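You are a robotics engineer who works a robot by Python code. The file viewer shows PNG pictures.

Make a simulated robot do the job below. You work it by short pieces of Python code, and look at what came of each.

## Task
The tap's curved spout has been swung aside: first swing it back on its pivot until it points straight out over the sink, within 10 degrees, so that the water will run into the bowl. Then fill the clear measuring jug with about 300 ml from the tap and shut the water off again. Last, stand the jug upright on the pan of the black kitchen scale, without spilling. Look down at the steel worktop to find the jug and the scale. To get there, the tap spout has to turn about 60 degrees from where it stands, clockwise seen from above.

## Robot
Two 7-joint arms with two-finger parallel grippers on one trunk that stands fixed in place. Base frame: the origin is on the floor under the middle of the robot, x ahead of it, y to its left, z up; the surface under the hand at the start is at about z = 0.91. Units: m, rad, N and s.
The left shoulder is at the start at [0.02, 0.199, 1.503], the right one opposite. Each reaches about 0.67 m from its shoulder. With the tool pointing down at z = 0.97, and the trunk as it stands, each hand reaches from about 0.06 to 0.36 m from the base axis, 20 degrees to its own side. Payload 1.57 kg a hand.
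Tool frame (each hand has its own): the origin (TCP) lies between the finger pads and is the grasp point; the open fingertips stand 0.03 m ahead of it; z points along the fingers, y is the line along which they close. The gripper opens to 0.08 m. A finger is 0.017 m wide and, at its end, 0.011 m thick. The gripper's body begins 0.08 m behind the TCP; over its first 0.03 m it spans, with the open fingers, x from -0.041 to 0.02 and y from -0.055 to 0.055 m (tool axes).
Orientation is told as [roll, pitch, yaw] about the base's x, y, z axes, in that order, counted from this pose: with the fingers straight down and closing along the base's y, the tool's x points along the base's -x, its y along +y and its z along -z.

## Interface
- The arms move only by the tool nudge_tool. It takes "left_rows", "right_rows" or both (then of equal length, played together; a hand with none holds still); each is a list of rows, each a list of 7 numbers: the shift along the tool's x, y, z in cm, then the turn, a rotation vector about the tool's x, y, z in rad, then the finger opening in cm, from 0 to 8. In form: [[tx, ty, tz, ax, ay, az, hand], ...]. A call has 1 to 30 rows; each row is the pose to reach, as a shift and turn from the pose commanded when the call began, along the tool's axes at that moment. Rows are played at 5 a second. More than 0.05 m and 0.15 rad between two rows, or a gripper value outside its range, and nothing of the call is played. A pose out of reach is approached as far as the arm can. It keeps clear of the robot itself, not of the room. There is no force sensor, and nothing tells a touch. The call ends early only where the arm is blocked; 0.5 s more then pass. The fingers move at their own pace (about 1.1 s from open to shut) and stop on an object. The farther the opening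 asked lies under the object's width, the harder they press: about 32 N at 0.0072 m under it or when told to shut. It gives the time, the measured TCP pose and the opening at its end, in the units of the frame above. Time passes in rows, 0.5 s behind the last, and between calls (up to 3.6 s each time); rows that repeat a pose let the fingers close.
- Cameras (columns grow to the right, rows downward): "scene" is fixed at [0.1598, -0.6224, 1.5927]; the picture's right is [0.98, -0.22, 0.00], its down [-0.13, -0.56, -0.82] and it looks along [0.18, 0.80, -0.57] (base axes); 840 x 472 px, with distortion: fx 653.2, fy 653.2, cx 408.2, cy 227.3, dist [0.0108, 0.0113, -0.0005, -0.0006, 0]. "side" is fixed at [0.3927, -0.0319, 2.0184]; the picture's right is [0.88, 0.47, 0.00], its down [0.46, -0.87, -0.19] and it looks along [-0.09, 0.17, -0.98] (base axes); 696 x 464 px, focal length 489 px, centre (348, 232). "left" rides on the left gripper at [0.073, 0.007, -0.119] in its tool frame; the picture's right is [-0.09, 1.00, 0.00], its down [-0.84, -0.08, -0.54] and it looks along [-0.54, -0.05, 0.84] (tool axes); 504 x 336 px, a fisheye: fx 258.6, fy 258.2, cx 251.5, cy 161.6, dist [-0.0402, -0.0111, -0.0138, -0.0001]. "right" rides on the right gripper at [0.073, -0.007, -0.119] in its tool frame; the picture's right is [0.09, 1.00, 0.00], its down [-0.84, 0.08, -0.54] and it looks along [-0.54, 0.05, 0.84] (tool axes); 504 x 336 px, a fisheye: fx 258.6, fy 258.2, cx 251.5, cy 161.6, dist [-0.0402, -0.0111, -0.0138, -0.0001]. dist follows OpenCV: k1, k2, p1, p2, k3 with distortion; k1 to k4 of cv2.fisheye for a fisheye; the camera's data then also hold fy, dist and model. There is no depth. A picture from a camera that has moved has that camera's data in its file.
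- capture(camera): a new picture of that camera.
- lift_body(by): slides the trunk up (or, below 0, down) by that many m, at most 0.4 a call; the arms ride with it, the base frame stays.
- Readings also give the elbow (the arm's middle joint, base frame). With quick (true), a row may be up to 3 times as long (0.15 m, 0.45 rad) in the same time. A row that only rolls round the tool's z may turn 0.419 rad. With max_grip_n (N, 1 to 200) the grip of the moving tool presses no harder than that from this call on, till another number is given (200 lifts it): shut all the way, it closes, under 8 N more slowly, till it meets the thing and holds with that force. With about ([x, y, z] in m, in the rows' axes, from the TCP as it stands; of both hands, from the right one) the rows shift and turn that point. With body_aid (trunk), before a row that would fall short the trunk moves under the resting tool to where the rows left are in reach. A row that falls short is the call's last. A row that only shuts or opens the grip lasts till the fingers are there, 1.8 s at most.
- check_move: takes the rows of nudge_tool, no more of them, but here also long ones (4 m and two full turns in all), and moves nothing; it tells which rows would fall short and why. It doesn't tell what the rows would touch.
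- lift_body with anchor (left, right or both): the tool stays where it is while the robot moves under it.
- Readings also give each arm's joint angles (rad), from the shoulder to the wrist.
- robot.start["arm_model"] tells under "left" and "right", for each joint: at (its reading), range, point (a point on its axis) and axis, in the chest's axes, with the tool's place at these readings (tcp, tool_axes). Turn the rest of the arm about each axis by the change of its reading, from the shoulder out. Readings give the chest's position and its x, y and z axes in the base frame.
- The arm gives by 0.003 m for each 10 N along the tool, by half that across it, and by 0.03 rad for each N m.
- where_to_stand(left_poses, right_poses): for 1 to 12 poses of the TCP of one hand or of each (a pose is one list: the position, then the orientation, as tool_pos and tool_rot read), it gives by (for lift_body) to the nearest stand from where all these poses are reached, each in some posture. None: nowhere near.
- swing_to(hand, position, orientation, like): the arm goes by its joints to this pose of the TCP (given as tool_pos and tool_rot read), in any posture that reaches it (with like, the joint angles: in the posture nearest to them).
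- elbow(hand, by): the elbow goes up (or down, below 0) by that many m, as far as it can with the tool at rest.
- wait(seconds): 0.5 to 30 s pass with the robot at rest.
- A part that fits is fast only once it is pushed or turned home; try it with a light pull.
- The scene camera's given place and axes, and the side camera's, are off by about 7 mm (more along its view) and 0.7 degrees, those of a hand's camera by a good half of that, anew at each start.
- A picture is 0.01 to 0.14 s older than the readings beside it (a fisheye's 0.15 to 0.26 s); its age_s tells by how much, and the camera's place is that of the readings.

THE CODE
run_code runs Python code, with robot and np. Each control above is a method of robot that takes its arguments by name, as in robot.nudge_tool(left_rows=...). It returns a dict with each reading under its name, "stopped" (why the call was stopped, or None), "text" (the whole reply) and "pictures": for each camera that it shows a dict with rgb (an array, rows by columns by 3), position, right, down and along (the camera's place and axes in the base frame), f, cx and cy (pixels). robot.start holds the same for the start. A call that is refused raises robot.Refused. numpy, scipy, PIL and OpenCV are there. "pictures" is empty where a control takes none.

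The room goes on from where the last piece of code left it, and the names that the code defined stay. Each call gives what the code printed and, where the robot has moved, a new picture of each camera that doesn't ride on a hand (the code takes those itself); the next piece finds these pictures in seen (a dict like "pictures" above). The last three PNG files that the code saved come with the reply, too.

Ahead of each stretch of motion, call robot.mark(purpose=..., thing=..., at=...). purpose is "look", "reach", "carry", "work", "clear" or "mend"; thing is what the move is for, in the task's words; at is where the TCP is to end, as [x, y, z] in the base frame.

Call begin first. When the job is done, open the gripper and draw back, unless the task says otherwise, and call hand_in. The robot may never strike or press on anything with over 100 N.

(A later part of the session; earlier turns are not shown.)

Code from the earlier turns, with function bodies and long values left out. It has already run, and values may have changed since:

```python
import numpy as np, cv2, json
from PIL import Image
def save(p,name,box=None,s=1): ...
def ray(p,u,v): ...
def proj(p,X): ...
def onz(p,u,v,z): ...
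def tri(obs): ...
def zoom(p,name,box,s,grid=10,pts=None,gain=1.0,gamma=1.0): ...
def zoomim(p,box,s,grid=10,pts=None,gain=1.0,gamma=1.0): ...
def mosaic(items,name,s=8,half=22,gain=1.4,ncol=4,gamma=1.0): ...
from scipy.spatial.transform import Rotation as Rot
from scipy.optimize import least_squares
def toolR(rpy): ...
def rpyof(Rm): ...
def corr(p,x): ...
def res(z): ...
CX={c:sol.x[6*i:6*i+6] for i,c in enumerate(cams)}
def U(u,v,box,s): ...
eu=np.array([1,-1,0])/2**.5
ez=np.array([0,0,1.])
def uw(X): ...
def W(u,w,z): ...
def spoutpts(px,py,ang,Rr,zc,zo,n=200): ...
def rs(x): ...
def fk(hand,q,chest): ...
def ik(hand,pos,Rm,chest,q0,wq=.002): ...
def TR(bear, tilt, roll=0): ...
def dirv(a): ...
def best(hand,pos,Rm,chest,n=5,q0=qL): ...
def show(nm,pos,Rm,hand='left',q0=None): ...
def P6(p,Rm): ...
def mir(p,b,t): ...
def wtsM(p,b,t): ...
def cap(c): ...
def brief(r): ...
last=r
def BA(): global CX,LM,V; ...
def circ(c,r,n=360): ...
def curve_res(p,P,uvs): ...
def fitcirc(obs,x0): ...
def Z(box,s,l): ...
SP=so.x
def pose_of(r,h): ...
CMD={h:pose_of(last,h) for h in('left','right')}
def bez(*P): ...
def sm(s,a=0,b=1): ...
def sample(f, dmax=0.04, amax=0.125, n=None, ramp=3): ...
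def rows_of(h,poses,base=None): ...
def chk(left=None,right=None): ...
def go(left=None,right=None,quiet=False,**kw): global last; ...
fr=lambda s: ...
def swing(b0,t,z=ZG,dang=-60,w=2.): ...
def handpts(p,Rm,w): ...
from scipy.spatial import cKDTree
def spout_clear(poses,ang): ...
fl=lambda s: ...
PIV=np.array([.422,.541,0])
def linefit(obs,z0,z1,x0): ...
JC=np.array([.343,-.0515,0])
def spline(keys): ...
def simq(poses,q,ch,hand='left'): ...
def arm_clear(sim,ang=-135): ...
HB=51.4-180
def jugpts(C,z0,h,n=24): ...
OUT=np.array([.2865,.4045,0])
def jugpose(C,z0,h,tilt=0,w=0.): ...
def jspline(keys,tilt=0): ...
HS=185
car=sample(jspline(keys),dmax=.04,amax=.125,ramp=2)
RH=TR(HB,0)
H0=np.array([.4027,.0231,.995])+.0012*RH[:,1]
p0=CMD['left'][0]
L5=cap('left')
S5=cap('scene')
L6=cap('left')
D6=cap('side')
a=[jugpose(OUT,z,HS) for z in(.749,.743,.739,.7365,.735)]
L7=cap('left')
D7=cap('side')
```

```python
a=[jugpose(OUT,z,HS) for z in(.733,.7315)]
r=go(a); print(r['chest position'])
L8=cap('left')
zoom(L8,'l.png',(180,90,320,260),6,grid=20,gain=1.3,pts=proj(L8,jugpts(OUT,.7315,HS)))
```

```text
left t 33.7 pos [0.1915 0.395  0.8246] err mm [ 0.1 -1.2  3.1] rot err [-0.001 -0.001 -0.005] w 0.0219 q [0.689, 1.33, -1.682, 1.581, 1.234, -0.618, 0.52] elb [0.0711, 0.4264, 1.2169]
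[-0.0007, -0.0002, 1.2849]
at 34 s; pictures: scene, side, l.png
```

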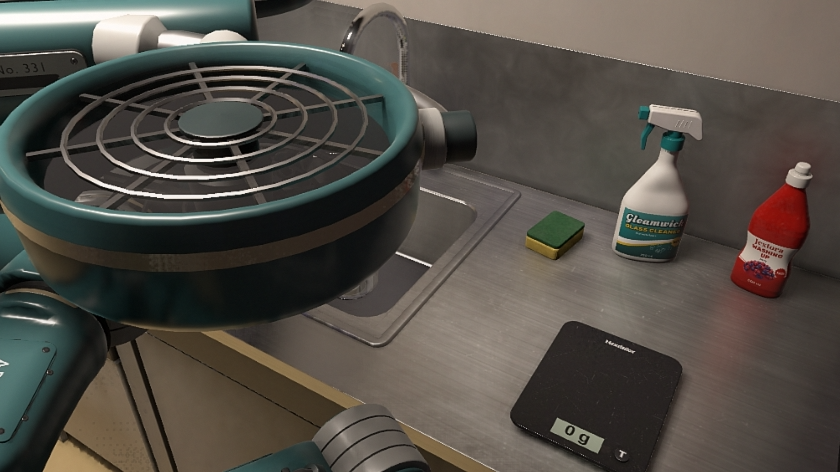

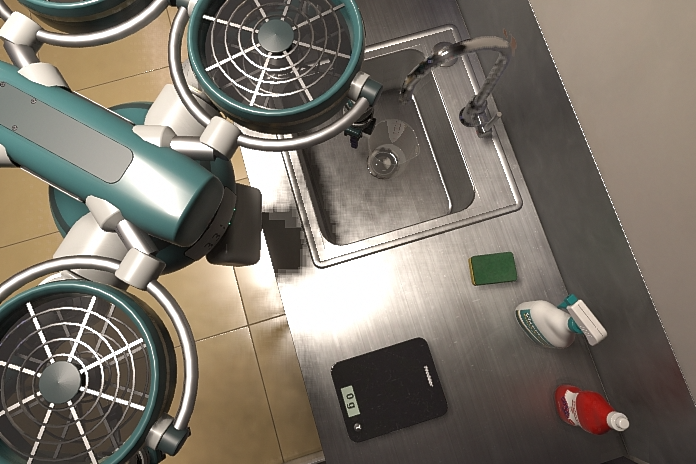

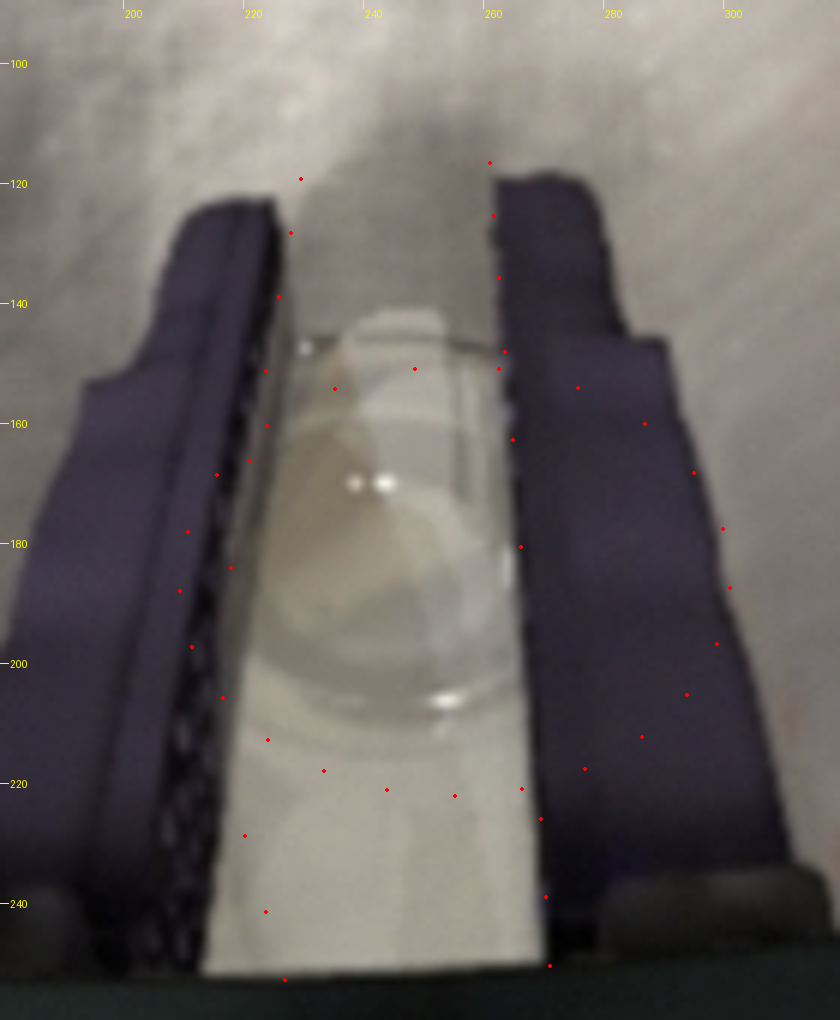

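```python
S8=cap('scene'); D8=cap('side')
hub,e=tri([(S8,222,120),(D8,62,382)]); print(hub,e)
sil=[(60,292),(130,322),(220,330),(300,320),(350,296),(380,271),(405,243)]
def fs(x): return curve_res(S8,circ([hub[0],hub[1],x[0]],x[1],720),sil)
s=least_squares(fs,[hub[2]-.06,.11],x_scale=.01,diff_step=1e-4); print(s.x,np.round(s.fun))
jp=proj(S8,jugpts(OUT,.7345,HS)); print(jp.min(0),jp.max(0))
for dz in(.04,.05,.06,.07):
    q=proj(S8,circ([hub[0],hub[1],s.x[0]+dz],s.x[1],720)); print(dz,[int(q[np.abs(q[:,0]-u)<3][:,1].max()) for u in(320,350,380)])
DZ=.06
HUB=W(-.0236,.679,.96); LG=W(-.0185,.6793,1.045)
def shift(ps,dz): return [(p-ez*dz,Rm,w) for p,Rm,w in ps]
p0=CMD['left'][0]+ez*DZ
for b,t in((55,55),(60,55),(55,50),(50,55),(60,65)):
    RL=TR(b,t); preL=LG-.07*RL[:,2]
    f=spline([[*p0,5,0,5],[*(p0+[-.005,-.01,.05]),6,3,5],[*W(-.07,.40,.985),20,22,4.5],[*W(0.01,.48,1.03),42,t-8,4],[*preL,b,t,3.5]])
    a=sample(f,dmax=.04,amax=.125,ramp=2)
    print(b,t,len(a),spout_clear(a+[(LG,RL,3.)],-135)); chk(shift(a+[(LG,RL,3.)],DZ))
```

```text
[ 0.1302 -0.2505  1.4233] [0.0005, 0.0005]
[1.3597 0.1147] [-1.  5.  2. -4. -3.  1. -0.]
[301.5191 206.2948] [381.5659 295.1938]
0.04 [246, 233, 214]
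0.05 [229, 216, 199]
0.06 [212, 199, 181]
0.07 [194, 182, 165]
55 55 15 [0.045 0.053 0.063 0.067 0.066 0.058 0.049 0.041 0.036 0.038 0.039 0.035 0.032 0.03  0.033 0.021]
every row is in reach
60 55 15 [0.045 0.054 0.063 0.067 0.066 0.058 0.049 0.041 0.035 0.038 0.041 0.039 0.04  0.043 0.045 0.022]
every row is in reach
55 50 15 [0.045 0.053 0.063 0.068 0.067 0.059 0.047 0.036 0.03  0.036 0.038 0.036 0.033 0.033 0.037 0.021]
every row is in reach
50 55 15 [0.045 0.053 0.063 0.067 0.066 0.059 0.05  0.042 0.037 0.038 0.037 0.031 0.024 0.019 0.024 0.021]
every row is in reach
60 65 16 [0.045 0.053 0.062 0.066 0.066 0.06  0.055 0.051 0.049 0.047 0.048 0.048 0.038 0.038 0.041 0.045 0.022]
every row is in reach
at 34 s; pictures: scene, side
```

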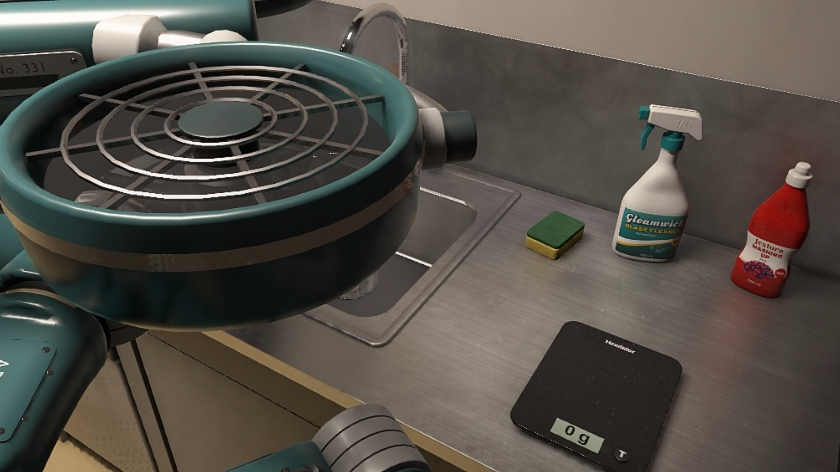

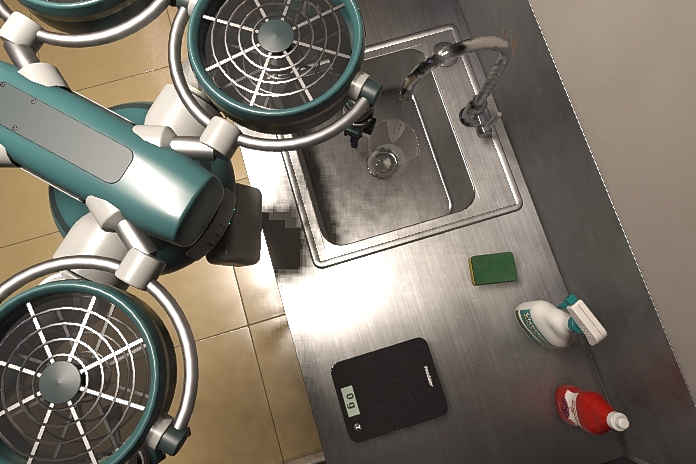

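```python
DZ=.05
q_now=np.array(last['left_joint angles']); chn=np.array(last['chest position'])
_,_,pp=fk('left',q_now,chn); Sh=pp[1]; Ew=np.array(last['left_elbow']); Wr=pp[5]
l1=np.linalg.norm(Ew-Sh); l2=np.linalg.norm(Wr-Ew); print(l1,l2,Sh)
Tsp=cKDTree(spoutpts(PIV[0],PIV[1],np.radians(-135),SP[3],SP[4],1.112))
def worst(poses,Sh):
    out=[]
    for p,Rm,w in poses:
        Wp=p-.21*Rm[:,2]; d=np.linalg.norm(Wp-Sh); n=(Wp-Sh)/d
        x=(l1**2-l2**2+d*d)/(2*d); rr=np.sqrt(max(l1**2-x*x,0)); e1=np.cross(n,ez); e1/=np.linalg.norm(e1); e2=np.cross(n,e1)
        m=9
        for a in np.linspace(0,2*np.pi,36):
            E=Sh+n*x+rr*(np.cos(a)*e1+np.sin(a)*e2)
            if E[2]>Sh[2]+.02: continue
            m=min(m,Tsp.query(np.linspace(E,Wp,12))[0].min()-.012)
        out.append(m)
    return np.round(out,3)
p0=CMD['left'][0]+ez*DZ
def levpath(b,t):
    RL=TR(b,t); preL=LG-.065*RL[:,2]
    f=spline([[*p0,5,0,5],[*(p0+[-.005,-.012,.055]),6,3,5],[*W(-.06,.39,.985),22,22,4.5],[*W(0.02,.48,1.03),48,t-10,4],[*preL,b,t,3.5]])
    return sample(f,dmax=.04,amax=.125,ramp=2),RL
for b,t in((60,60),(65,60),(68,60),(65,65),(72,55)):
    a,RL=levpath(b,t); ps=a+[(LG,RL,3.),(LG+.03*eu,RL,3.)]
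    print(b,t,'hand',spout_clear(ps,-135),'\n arm',worst(ps,Sh+ez*DZ)); chk(shift(ps,DZ))
```

```text
0.24321704298835634 0.21949525201949951 [0.0193 0.1987 1.2849]
60 60 hand [0.045 0.053 0.064 0.07  0.071 0.068 0.062 0.057 0.053 0.051 0.055 0.054 0.045 0.044 0.044 0.043 0.022 0.052] 
 arm [0.081 0.089 0.11  0.13  0.149 0.156 0.155 0.15  0.144 0.135 0.125 0.118 0.107 0.094 0.082 0.075 0.05  0.072]
every row is in reach
65 60 hand [0.045 0.053 0.064 0.07  0.071 0.068 0.062 0.056 0.052 0.051 0.055 0.056 0.049 0.051 0.056 0.047 0.022 0.05 ] 
 arm [0.081 0.089 0.11  0.131 0.15  0.156 0.155 0.15  0.143 0.134 0.125 0.117 0.107 0.096 0.085 0.08  0.061 0.086]
every row is in reach
68 60 hand [0.044 0.052 0.063 0.07  0.071 0.07  0.064 0.058 0.053 0.051 0.051 0.057 0.055 0.052 0.056 0.06  0.049 0.021 0.049] 
 arm [0.081 0.088 0.107 0.127 0.145 0.155 0.156 0.153 0.147 0.14  0.131 0.122 0.115 0.106 0.096 0.088 0.085 0.068 0.098]
every row is in reach
65 65 hand [0.044 0.052 0.063 0.07  0.071 0.07  0.064 0.061 0.058 0.056 0.057 0.061 0.059 0.05  0.051 0.055 0.048 0.022 0.05 ] 
 arm [0.081 0.089 0.108 0.128 0.147 0.156 0.157 0.154 0.148 0.14  0.131 0.123 0.117 0.109 0.098 0.089 0.085 0.066 0.092]
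every row is in reach
72 55 hand [0.045 0.052 0.064 0.071 0.072 0.069 0.06  0.052 0.046 0.046 0.053 0.054 0.055 0.062 0.061 0.049 0.019 0.047] 
 arm [0.081 0.089 0.11  0.13  0.149 0.156 0.154 0.148 0.141 0.132 0.123 0.113 0.104 0.094 0.088 0.086 0.075 0.119]
every row is in reach
at 34 s; pictures: scene, side
```

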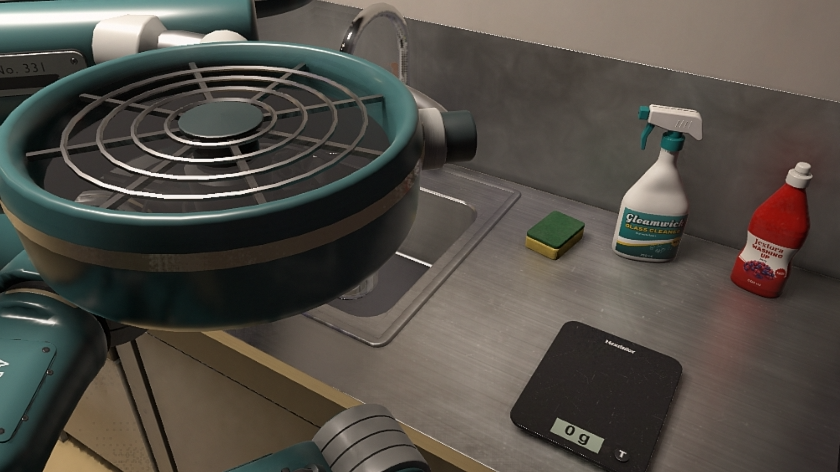

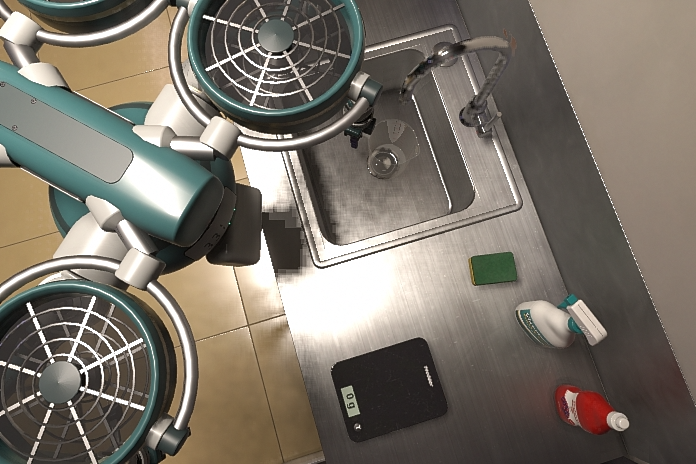

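```python
pj,Rj=CMD['left']
robot.mark(purpose='clear',thing='measuring jug',at=[float(x) for x in pj+ez*DZ])
r=go([(pj+ez*.001,Rj,5.)]*1+[(pj+ez*.001,Rj,5.)]*3)
r=robot.lift_body(by=DZ); brief(r); last=r
for h in CMD: CMD[h]=(CMD[h][0]+ez*DZ,CMD[h][1])
L9=cap('left'); S9=cap('scene'); D9=cap('side')
zoom(L9,'l.png',(100,0,420,336),3,grid=20,gain=1.2,pts=proj(L9,jugpts(OUT,.7345,HS)))
p0=CMD['left'][0]; print(p0)
a,RL=levpath(67,62)
if r['left_width']>.045:
    robot.mark(purpose='reach',thing='tap lever',at=[float(x) for x in LG])
    r=go(a)
    L10=cap('left'); S10=cap('scene'); D10=cap('side')
    zoom(L10,'l2.png',(0,0,504,336),2.5,grid=20,gain=1.4,pts=proj(L10,np.linspace(HUB,W(-.0173,.6794,1.065),8)))
    zoom(S10,'s.png',(285,180,405,320),8,gain=2,pts=proj(S10,jugpts(OUT,.7345,HS)))
```

```text
left t 34.6 pos [0.1912 0.396  0.8226] err mm [-0.2 -0.2  0.1] rot err [ 0.001 -0.001 -0.005] w 0.0497 q [0.688, 1.328, -1.682, 1.576, 1.234, -0.614, 0.52] elb [0.0701, 0.4223, 1.2158]
t 35.9 stopped None chest [0.0002, 0.0005, 1.331]
left [0.1913, 0.3957, 0.8739] [-0.001, -0.001, 0.082] 0.0497 [0.742, 1.337, -1.742, 1.592, 1.239, -0.611, 0.527] [0.0708, 0.427, 1.2675]
right [0.188, -0.3918, 1.1001] [-0.001, 0.002, -0.787] 0.0799 [1.323, 1.887, -1.475, 2.201, 1.552, -1.414, 1.108] [-0.027, -0.4324, 1.3463]
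[0.1914 0.3962 0.8725]
left t 39.7 pos [0.4441 0.4403 1.078 ] err mm [-0.7 -0.3  2.5] rot err [ 0.005  0.002 -0.001] w 0.0353 q [1.063, 0.822, -1.422, 1.347, 0.215, -1.555, 1.892] elb [0.1815, 0.3557, 1.2486]
at 40 s; pictures: scene, side, l.png, l2.png, s.png
```

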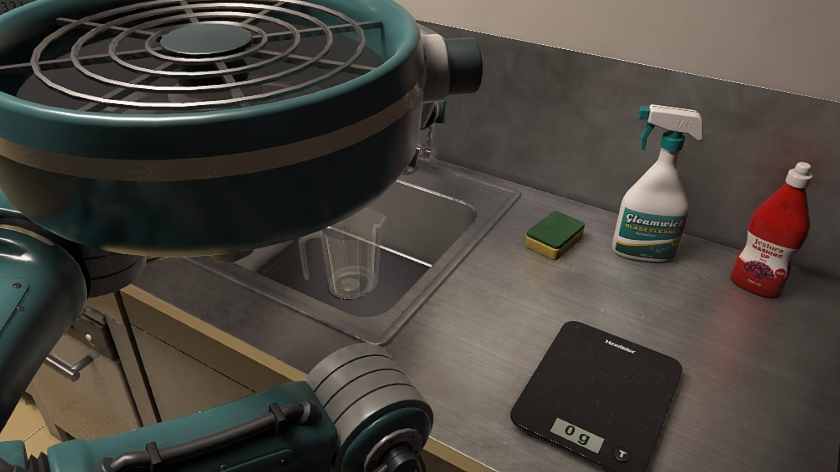

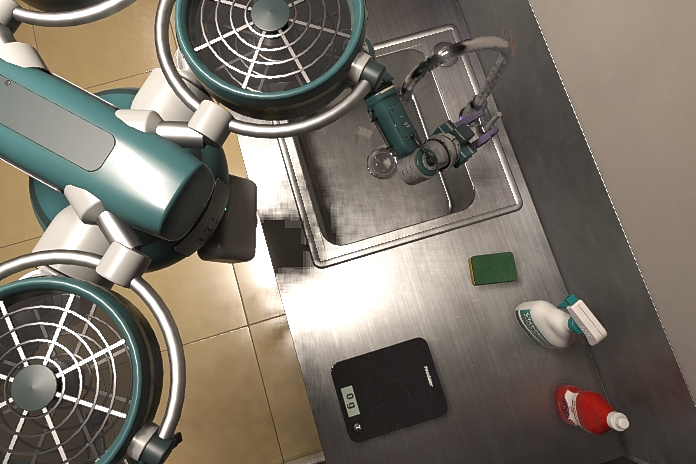

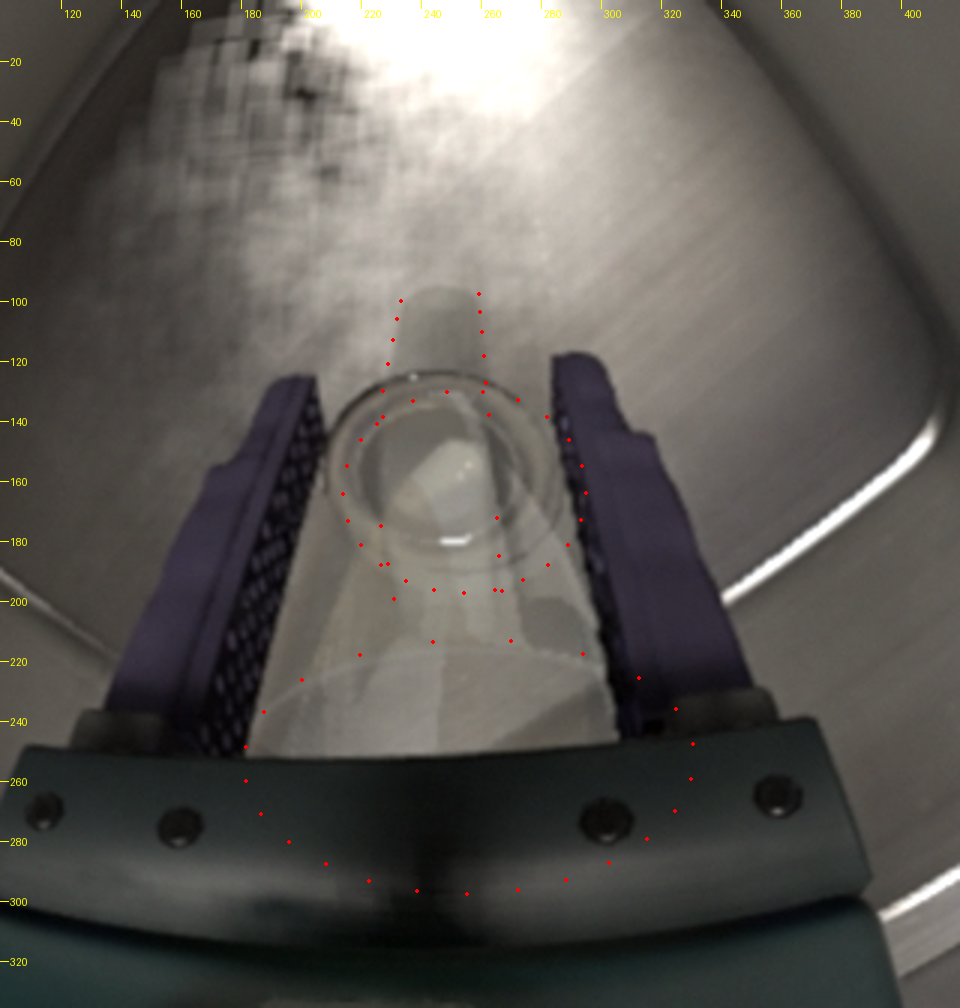

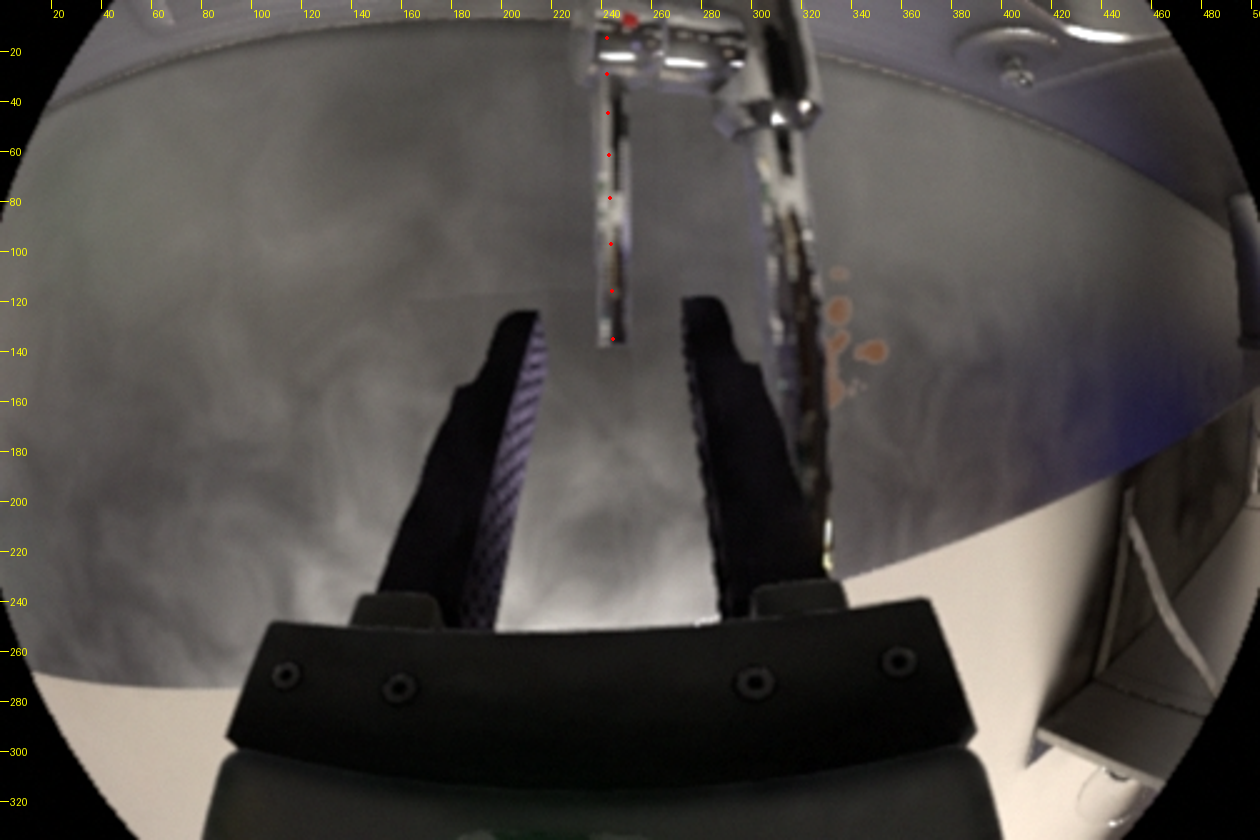

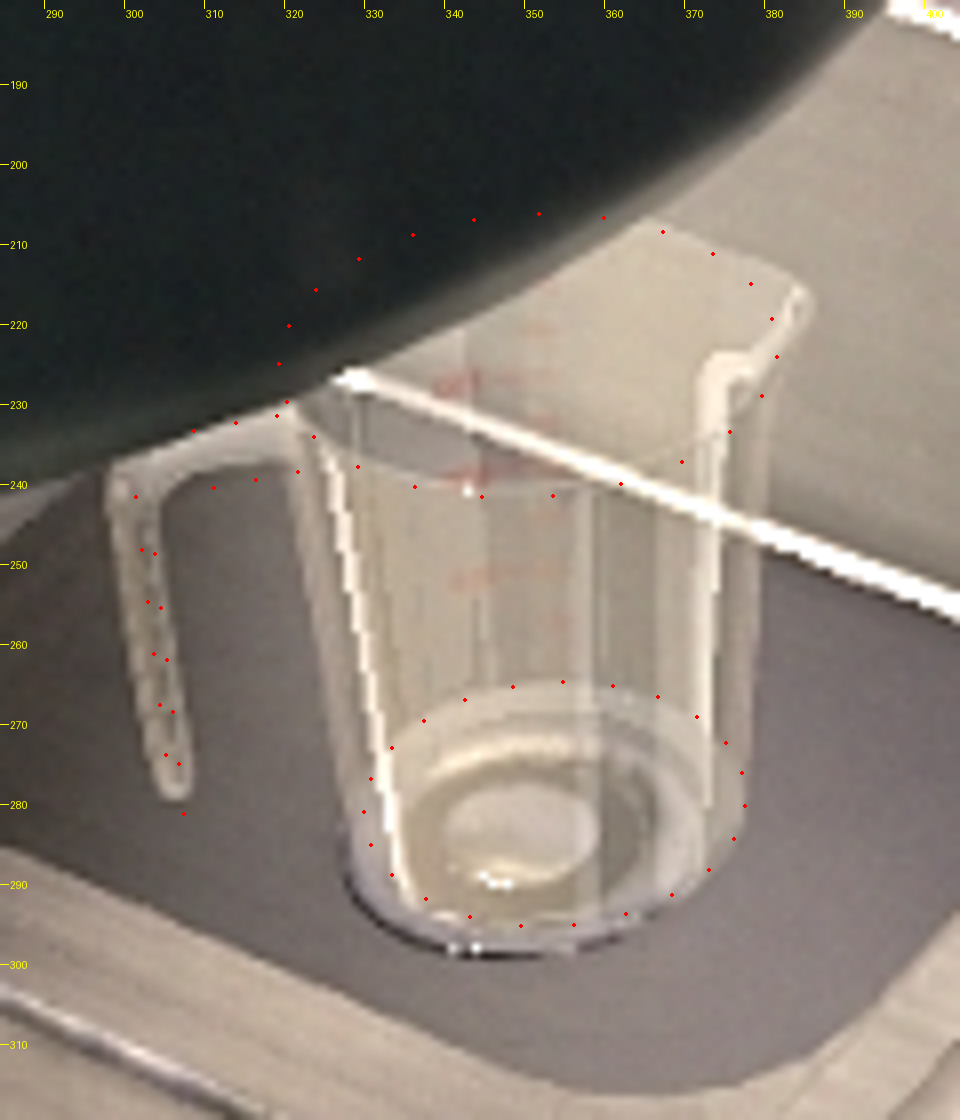

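```python
zoom(L10,'a.png',(215,0,345,80),10,gain=1.5)
zoom(D10,'b.png',(360,30,530,200),6,gain=1.4,pts=proj(D10,spoutpts(PIV[0],PIV[1],np.radians(-135),SP[3],SP[4],1.112,n=10)))
print(uw(last['left_elbow']),uw(CMD['left'][0]-.21*CMD['left'][1][:,2]))
```

```text
[-0.1232  0.3799  1.2486] [0.0725 0.4542 1.1741]
at 40 s; pictures: a.png, b.png
```

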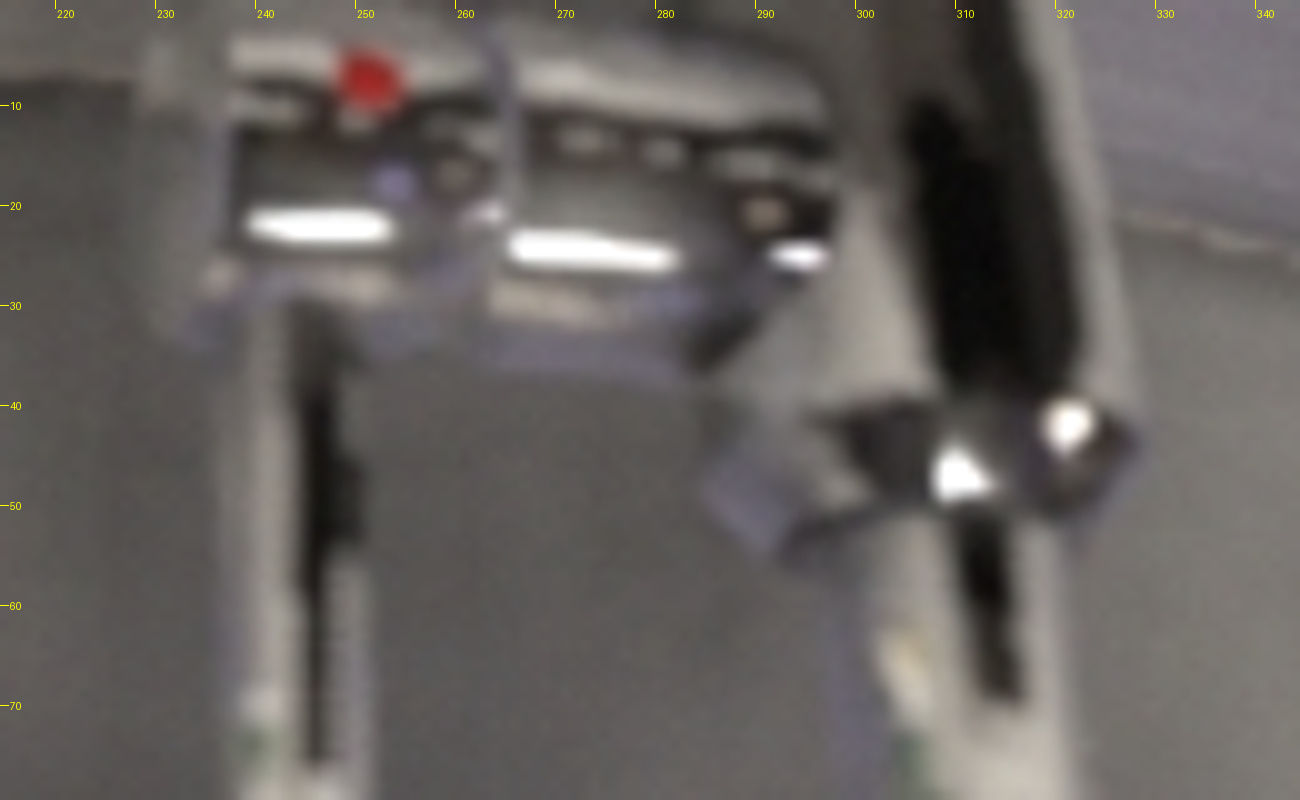

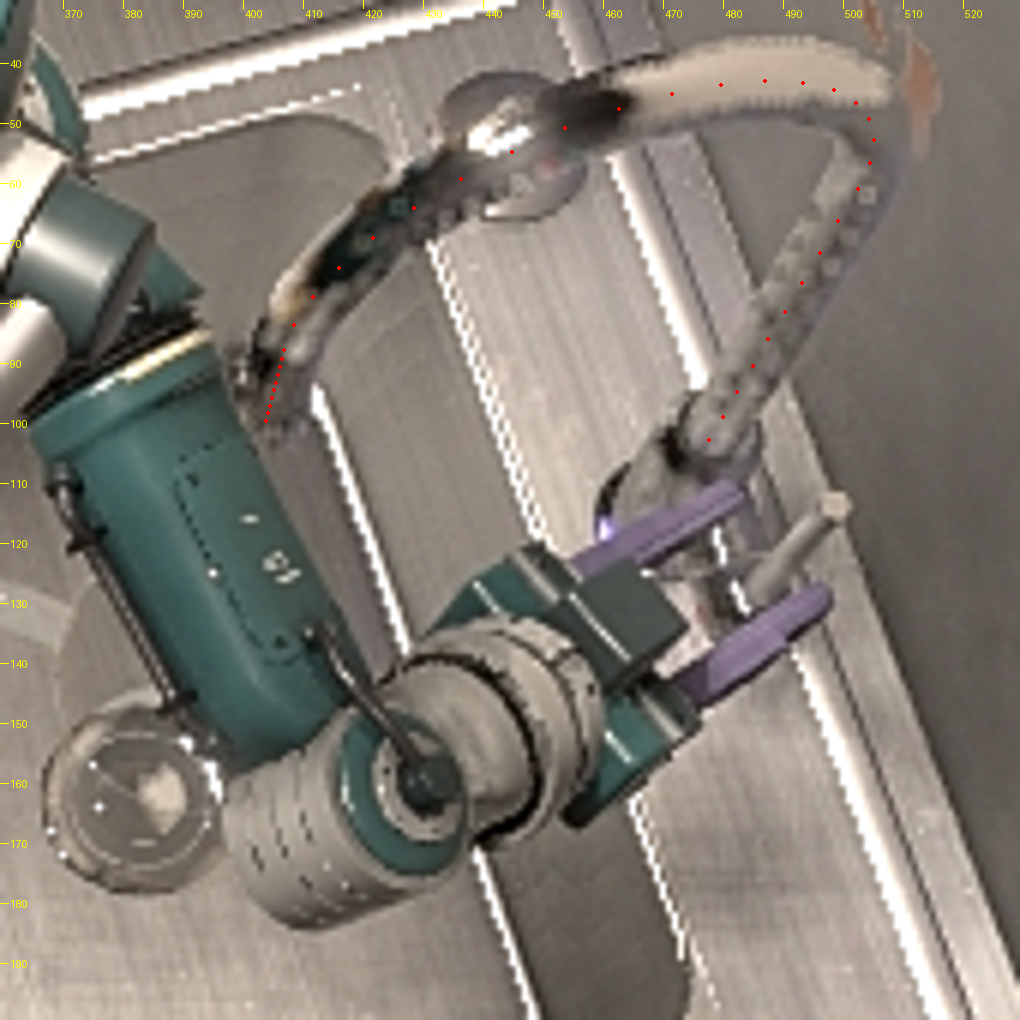

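```python
def levpose(deg,axis=eu,w=0.):
    Q=Rot.from_rotvec(axis*np.radians(deg)).as_matrix(); return HUB+Q@(LG-HUB),Q@RL,w
p0=CMD['left'][0]
LG=W(-.0188,.6793,1.044)
a=sample(lambda s:(p0+(LG-p0)*s,RL,3.5-1.3*s),n=5,ramp=2)+[(LG,RL,0.)]
sim=simq(a+[levpose(d) for d in(5,10,20)],np.array(last['left_joint angles']),np.array(last['chest position']))
clr=[round(Tsp.query(np.linspace(p[4],p[5],15))[0].min()-.012,3) for q,e,p in sim]; print('forearm axis to pipe',clr)
chk(a+[levpose(d) for d in(5,10,20,30)])
# water level model
ZJ=.7355
def rin(z): return .0467+.0786*(z-.005)
def level(ml):
    zs=np.linspace(.0045,.14,1400); v=np.cumsum(np.pi*rin(zs)**2)*(zs[1]-zs[0])*1e6; return float(np.interp(ml,v,zs))
print([round(level(m),4) for m in(250,300,500,750,1000)])
if min(clr)>.05:
    r=go(a,max_grip_n=10)
    Sb=cap('scene'); Db=cap('side'); Lb=cap('left')
    if not r['stopped'] and .005<r['left_width']<.014:
        robot.mark(purpose='work',thing='tap lever',at=[float(x) for x in levpose(5)[0]])
        r=go([levpose(d) for d in(1.5,3.5,5)])
        S11=cap('scene'); D11=cap('side'); L11=cap('left')
        mosaic([(Db,490,120),(D11,490,120),(Sb,350,255),(S11,350,255)],'a.png',half=44,s=4,gain=1.7)
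        mosaic([(Lb,260,110),(L11,260,110)],'b.png',half=110,s=3,gain=1.5,ncol=2)
```

```text
forearm axis to pipe [np.float64(0.067), np.float64(0.062), np.float64(0.057), np.float64(0.054), np.float64(0.053), np.float64(0.053), np.float64(0.056), np.float64(0.061), np.float64(0.077)]
every row is in reach
[0.0389, 0.0454, 0.07, 0.0984, 0.1246]
left t 43.3 pos [0.4688 0.4931 1.0456] err mm [ 1.8 -0.5  1.6] rot err [ 0.005  0.003 -0.003] w 0.0126 q [1.035, 0.712, -1.407, 0.895, 0.194, -1.211, 1.84] elb [0.1926, 0.3366, 1.2361]
left t 44.3 pos [0.4631 0.4871 1.0451] err mm [ 1.2 -1.4  1.4] rot err [ 0.005  0.004 -0.004] w 0.0127 q [1.019, 0.717, -1.484, 0.948, 0.12, -1.258, 1.984] elb [0.1881, 0.3376, 1.232]
at 45 s; pictures: scene, side, a.png, b.png
```

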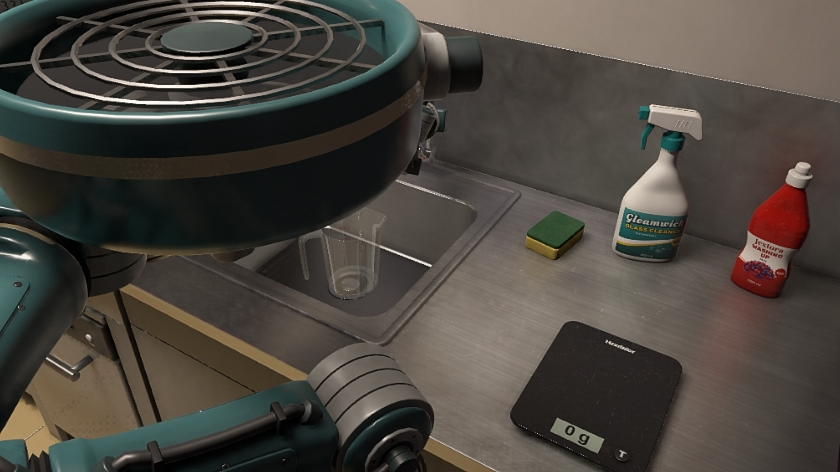

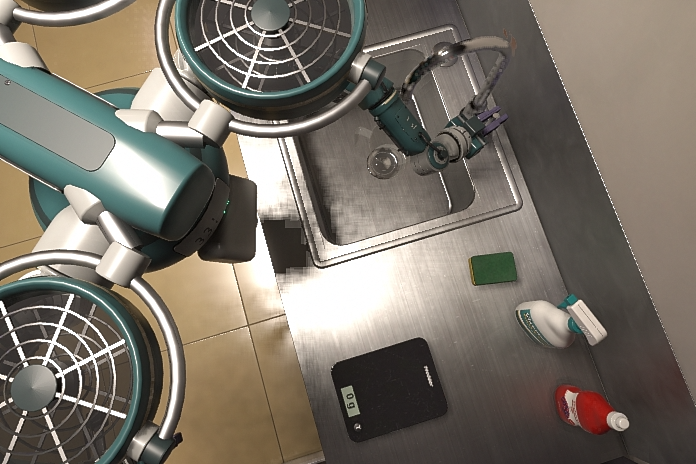

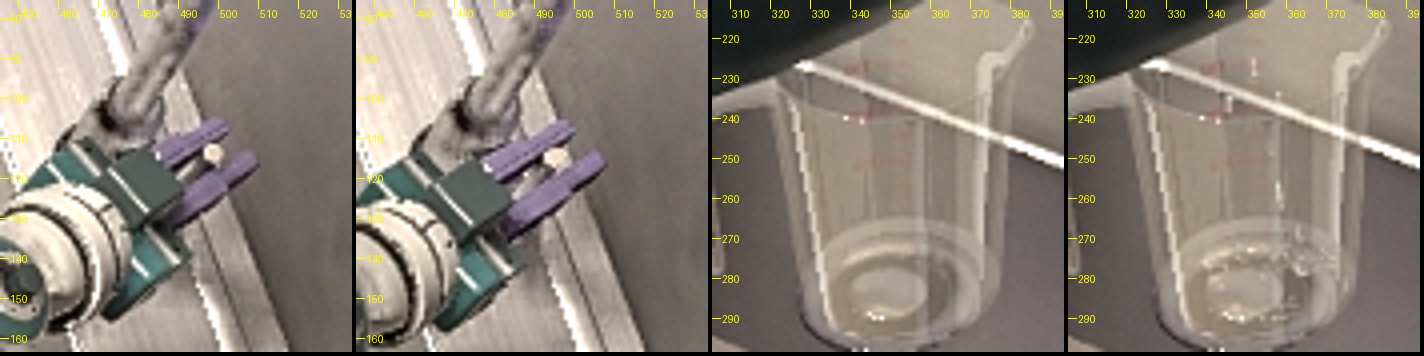

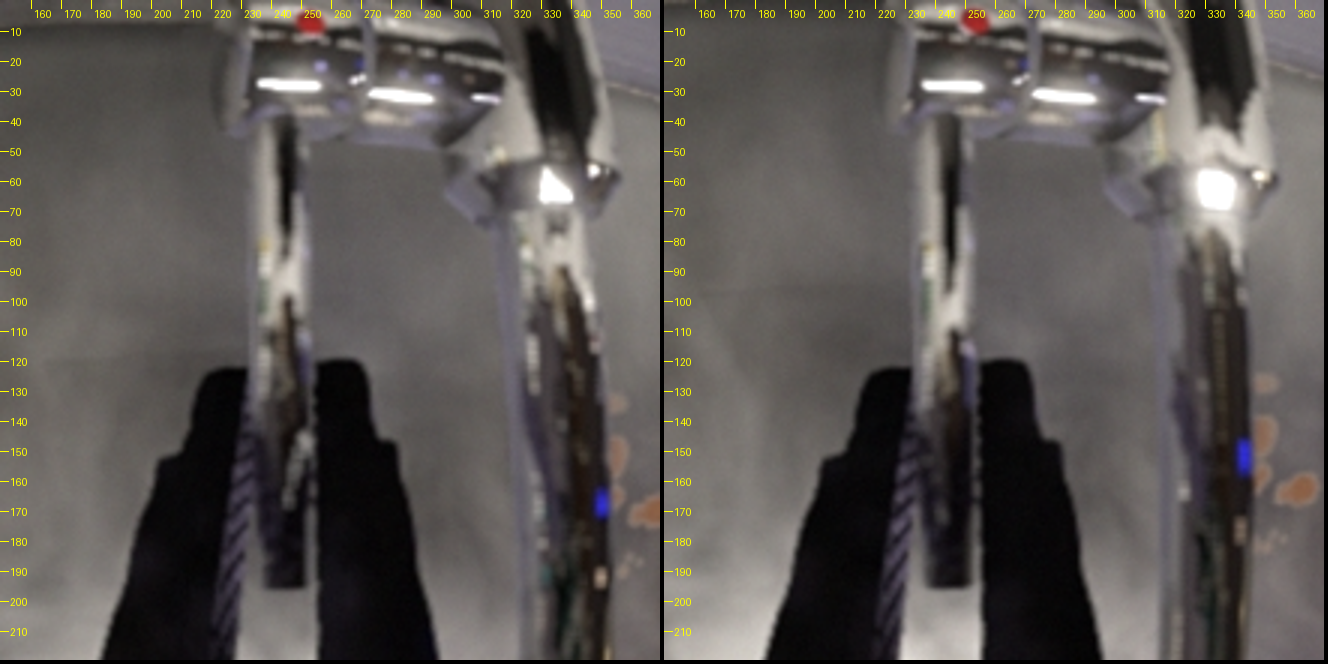

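```python
SS=[cap('scene')]
def lvlpts(p,mls=(100,200,300)): return np.concatenate([proj(p,circ(OUT+ez*(ZJ+level(m)),rin(level(m)),13)) for m in mls])
def view(ps,name='a.png',mls=(300,)):
    box=(315,205,395,305); T=[]
    for p in ps:
        T.append(zoomim(p,box,7,gain=2,pts=lvlpts(p,mls)))
        d=np.clip(128+5*(p['rgb'].astype(float)-Sb['rgb']),0,255)
        T.append(zoomim(d,box,7,pts=lvlpts(p,mls)))
    M=Image.new('RGB',(T[0].width*2,T[0].height*len(ps)))
    for i,t in enumerate(T): M.paste(t,((i%2)*t.width,(i//2)*t.height))
    M.save(name)
view(SS[-1:]); print(S11['t'],SS[-1]['t'])
```

```text
None None
at 49 s; pictures: a.png
```

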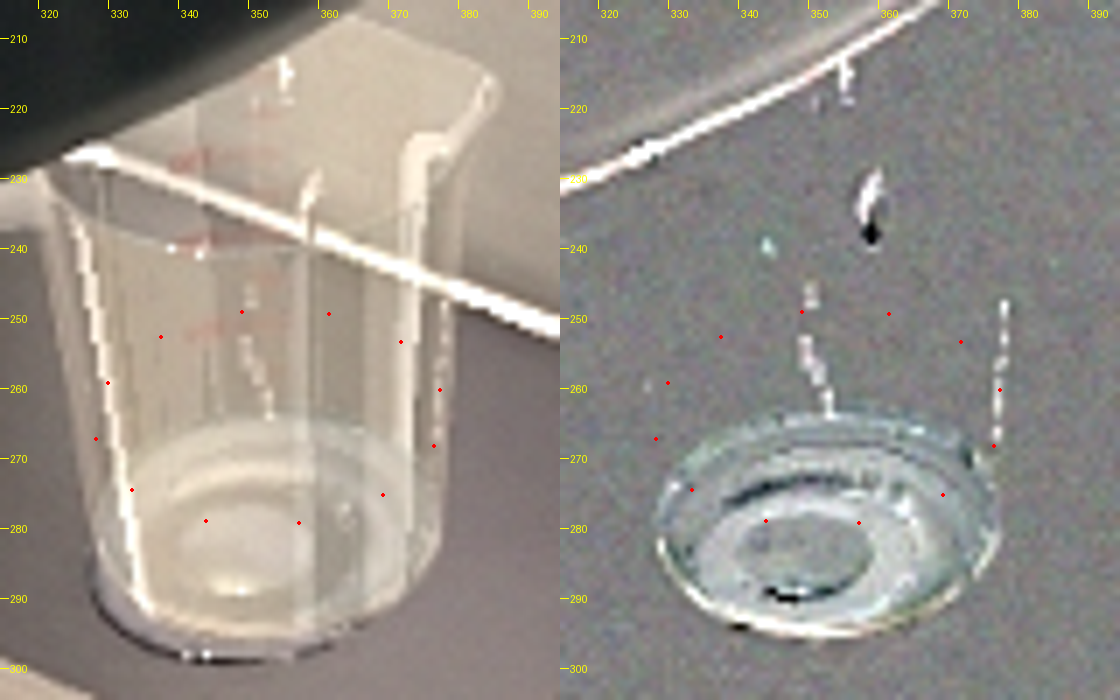

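```python
import re,time
def capt():
    r=robot.capture(camera='scene'); p=corr(r['pictures']['scene'],CX['scene']); p['text']=r['text']; p['t']=r.get('time_s'); return p
uu,vv=np.meshgrid(np.arange(325,382),np.arange(228,285))
xn=(uu-Sb['cx'])/Sb['f']; yn=(vv-Sb['cy'])/Sb['f']
dd=xn[...,None]*Sb['right']+yn[...,None]*Sb['down']+Sb['along']; oo=Sb['position']-np.array([OUT[0]-.001,OUT[1],ZJ])
zf=np.full(uu.shape,.03)
for it in range(6):
    rr=rin(zf); A=dd[...,0]**2+dd[...,1]**2; B=dd[...,0]*oo[0]+dd[...,1]*oo[1]; C=oo[0]**2+oo[1]**2-rr**2
    disc=B*B-A*C; tt=(-B+np.sqrt(np.maximum(disc,0)))/A; zf=oo[2]+tt*dd[...,2]
ok=(np.sqrt(np.maximum(disc,0)/A)>.6*rr)&(zf>-.012)&(zf<.075)
ZS=np.linspace(.0045,.14,1400); VS=np.cumsum(np.pi*rin(ZS)**2)*(ZS[1]-ZS[0])*1e6
base=Sb['rgb'].astype(float)
def est(p):
    d=(p['rgb'].astype(float)-base)[vv,uu]; sg=np.clip((d[...,1]+d[...,2])/2-d[...,0],-6,10)[ok]; z=zf[ok]
    hs=np.arange(.0,.07,.00025); sc=[]
    for h in hs:
        m=np.abs(z-h)<.014; x=np.clip((h-z[m])/.004+.5,0,1); x=x-x.mean(); sc.append((x*sg[m]).sum()/np.sqrt((x*x).sum()+1e-9))
    i=int(np.argmax(sc)); return round(float(hs[i]),4),round(float(np.interp(hs[i],ZS,VS))),round(sc[i],1)
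p=capt(); print(p['text'][:200]); print('before',est(SS[-1]),est(p))
robot.mark(purpose='work',thing='tap lever',at=[float(x) for x in levpose(7.5)[0]])
r=go([levpose(6.5),levpose(7.5)]); p=capt(); SS.append(p); print(r['time_s'],est(p))
r=robot.wait(seconds=1.5); p=capt(); SS.append(p); print(r['time_s'],est(p))
view(SS[-1:])
```

```text
taken
before (0.0143, 68, np.float64(20.3)) (0.017, 88, np.float64(23.8))
left t 54.3 pos [0.4608 0.4864 1.0457] err mm [1.5 0.5 2.4] rot err [0.001 0.007 0.   ] w 0.0127 q [1.002, 0.714, -1.494, 0.962, 0.077, -1.281, 2.035] elb [0.1882, 0.3357, 1.2305]
54.3 (0.017, 88, np.float64(19.3))
56.3 (0.0203, 111, np.float64(20.1))
at 57 s; pictures: scene, side, a.png
```

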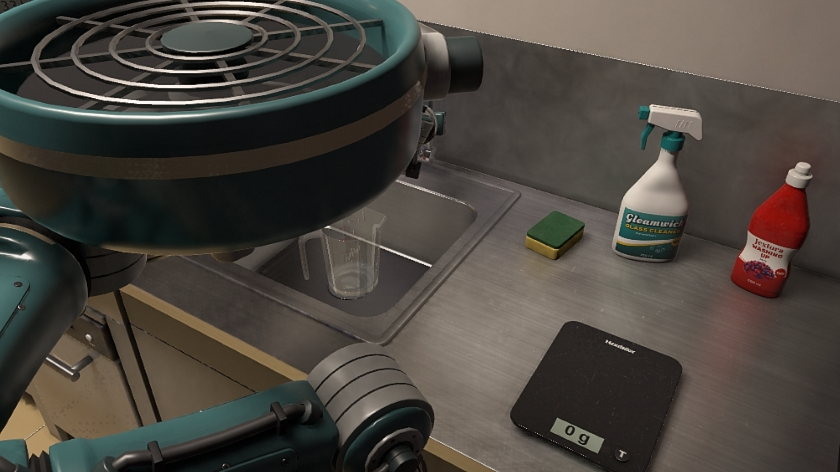

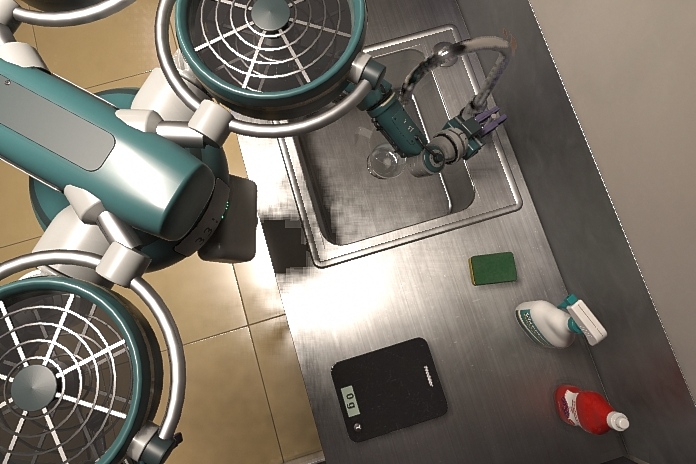

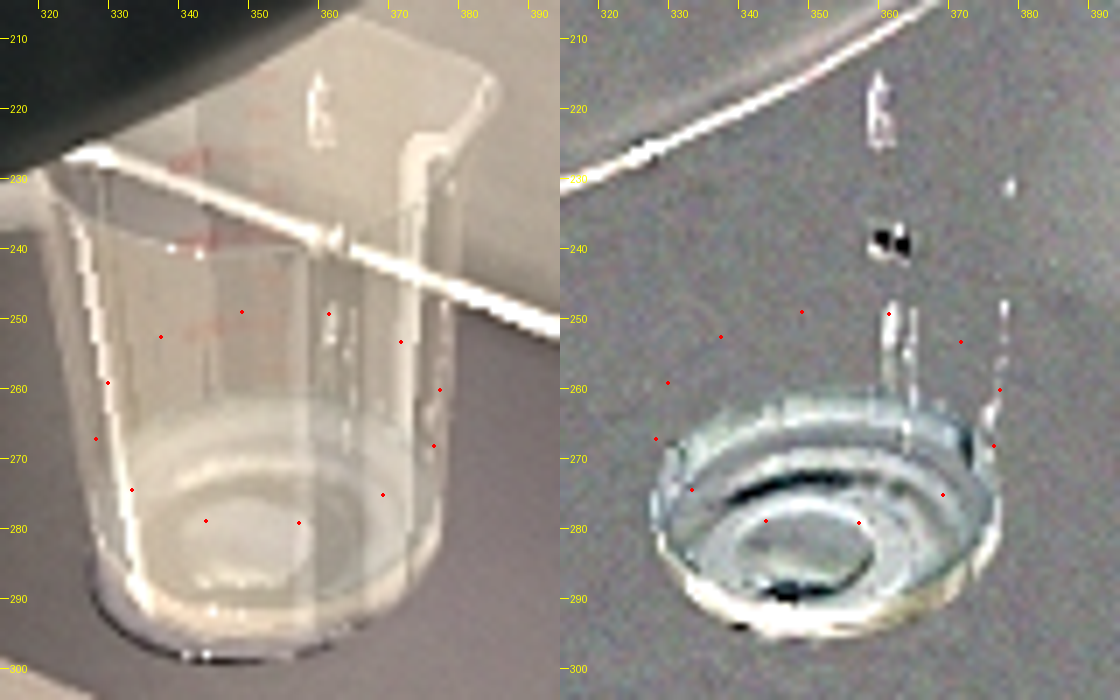

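```python
u2,v2=np.meshgrid(np.arange(325,382),np.arange(235,302))
d2=((u2-Sb['cx'])/Sb['f'])[...,None]*Sb['right']+((v2-Sb['cy'])/Sb['f'])[...,None]*Sb['down']+Sb['along']
def zmap(sign):
    z=np.full(u2.shape,.03)
    for it in range(6):
        rr=rin(z); A=d2[...,0]**2+d2[...,1]**2; B=d2[...,0]*oo[0]+d2[...,1]*oo[1]; C=oo[0]**2+oo[1]**2-rr**2
        disc=B*B-A*C; z=oo[2]+(-B+sign*np.sqrt(np.maximum(disc,0)))/A*d2[...,2]
    return z,(np.sqrt(np.maximum(disc,0)/A)>.7*rr)&~((u2>356)&(u2<367))
ZM=[zmap(1),zmap(-1)]
def est2(p,h0,span=.012):
    d=(p['rgb'].astype(float)-base)[v2,u2].mean(-1); out=[]
    for z,okk in ZM:
        sg=np.clip(d[okk],-10,30); z=z[okk]; hs=np.arange(h0-span,h0+span,.0002); sc=[]
        for h in hs:
            m=np.abs(z-h)<.006; x=np.clip((h-z[m])/.004+.5,0,1); x=x-x.mean(); sc.append((x*sg[m]).sum()/np.sqrt((x*x).sum()+1e-9))
        i=int(np.argmax(sc)); out.append((round(float(hs[i]),4),round(float(sc[i]))))
    h=(out[0][0]+out[1][0])/2
    return out,round(h,4),round(float(np.interp(h,ZS,VS)))
r=robot.wait(seconds=.5); p=capt(); SS.append(p); TT=[r['time_s']]
for q in SS: print(est(q),est2(q,est(q)[0]-.005,.008))
print(TT)
view(SS[-1:])
```

```text
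(0.0143, 68, np.float64(20.3)) ([(0.0109, 35), (0.0079, 47)], 0.0094, 34)
(0.017, 88, np.float64(19.3)) ([(0.012, 65), (0.014, 92)], 0.013, 60)
(0.0203, 111, np.float64(20.1)) ([(0.0131, 66), (0.0141, 105)], 0.0136, 64)
(0.026, 153, np.float64(18.9)) ([(0.0206, 49), (0.0168, 114)], 0.0187, 100)
[61.2]
at 62 s; pictures: scene, side, a.png
```

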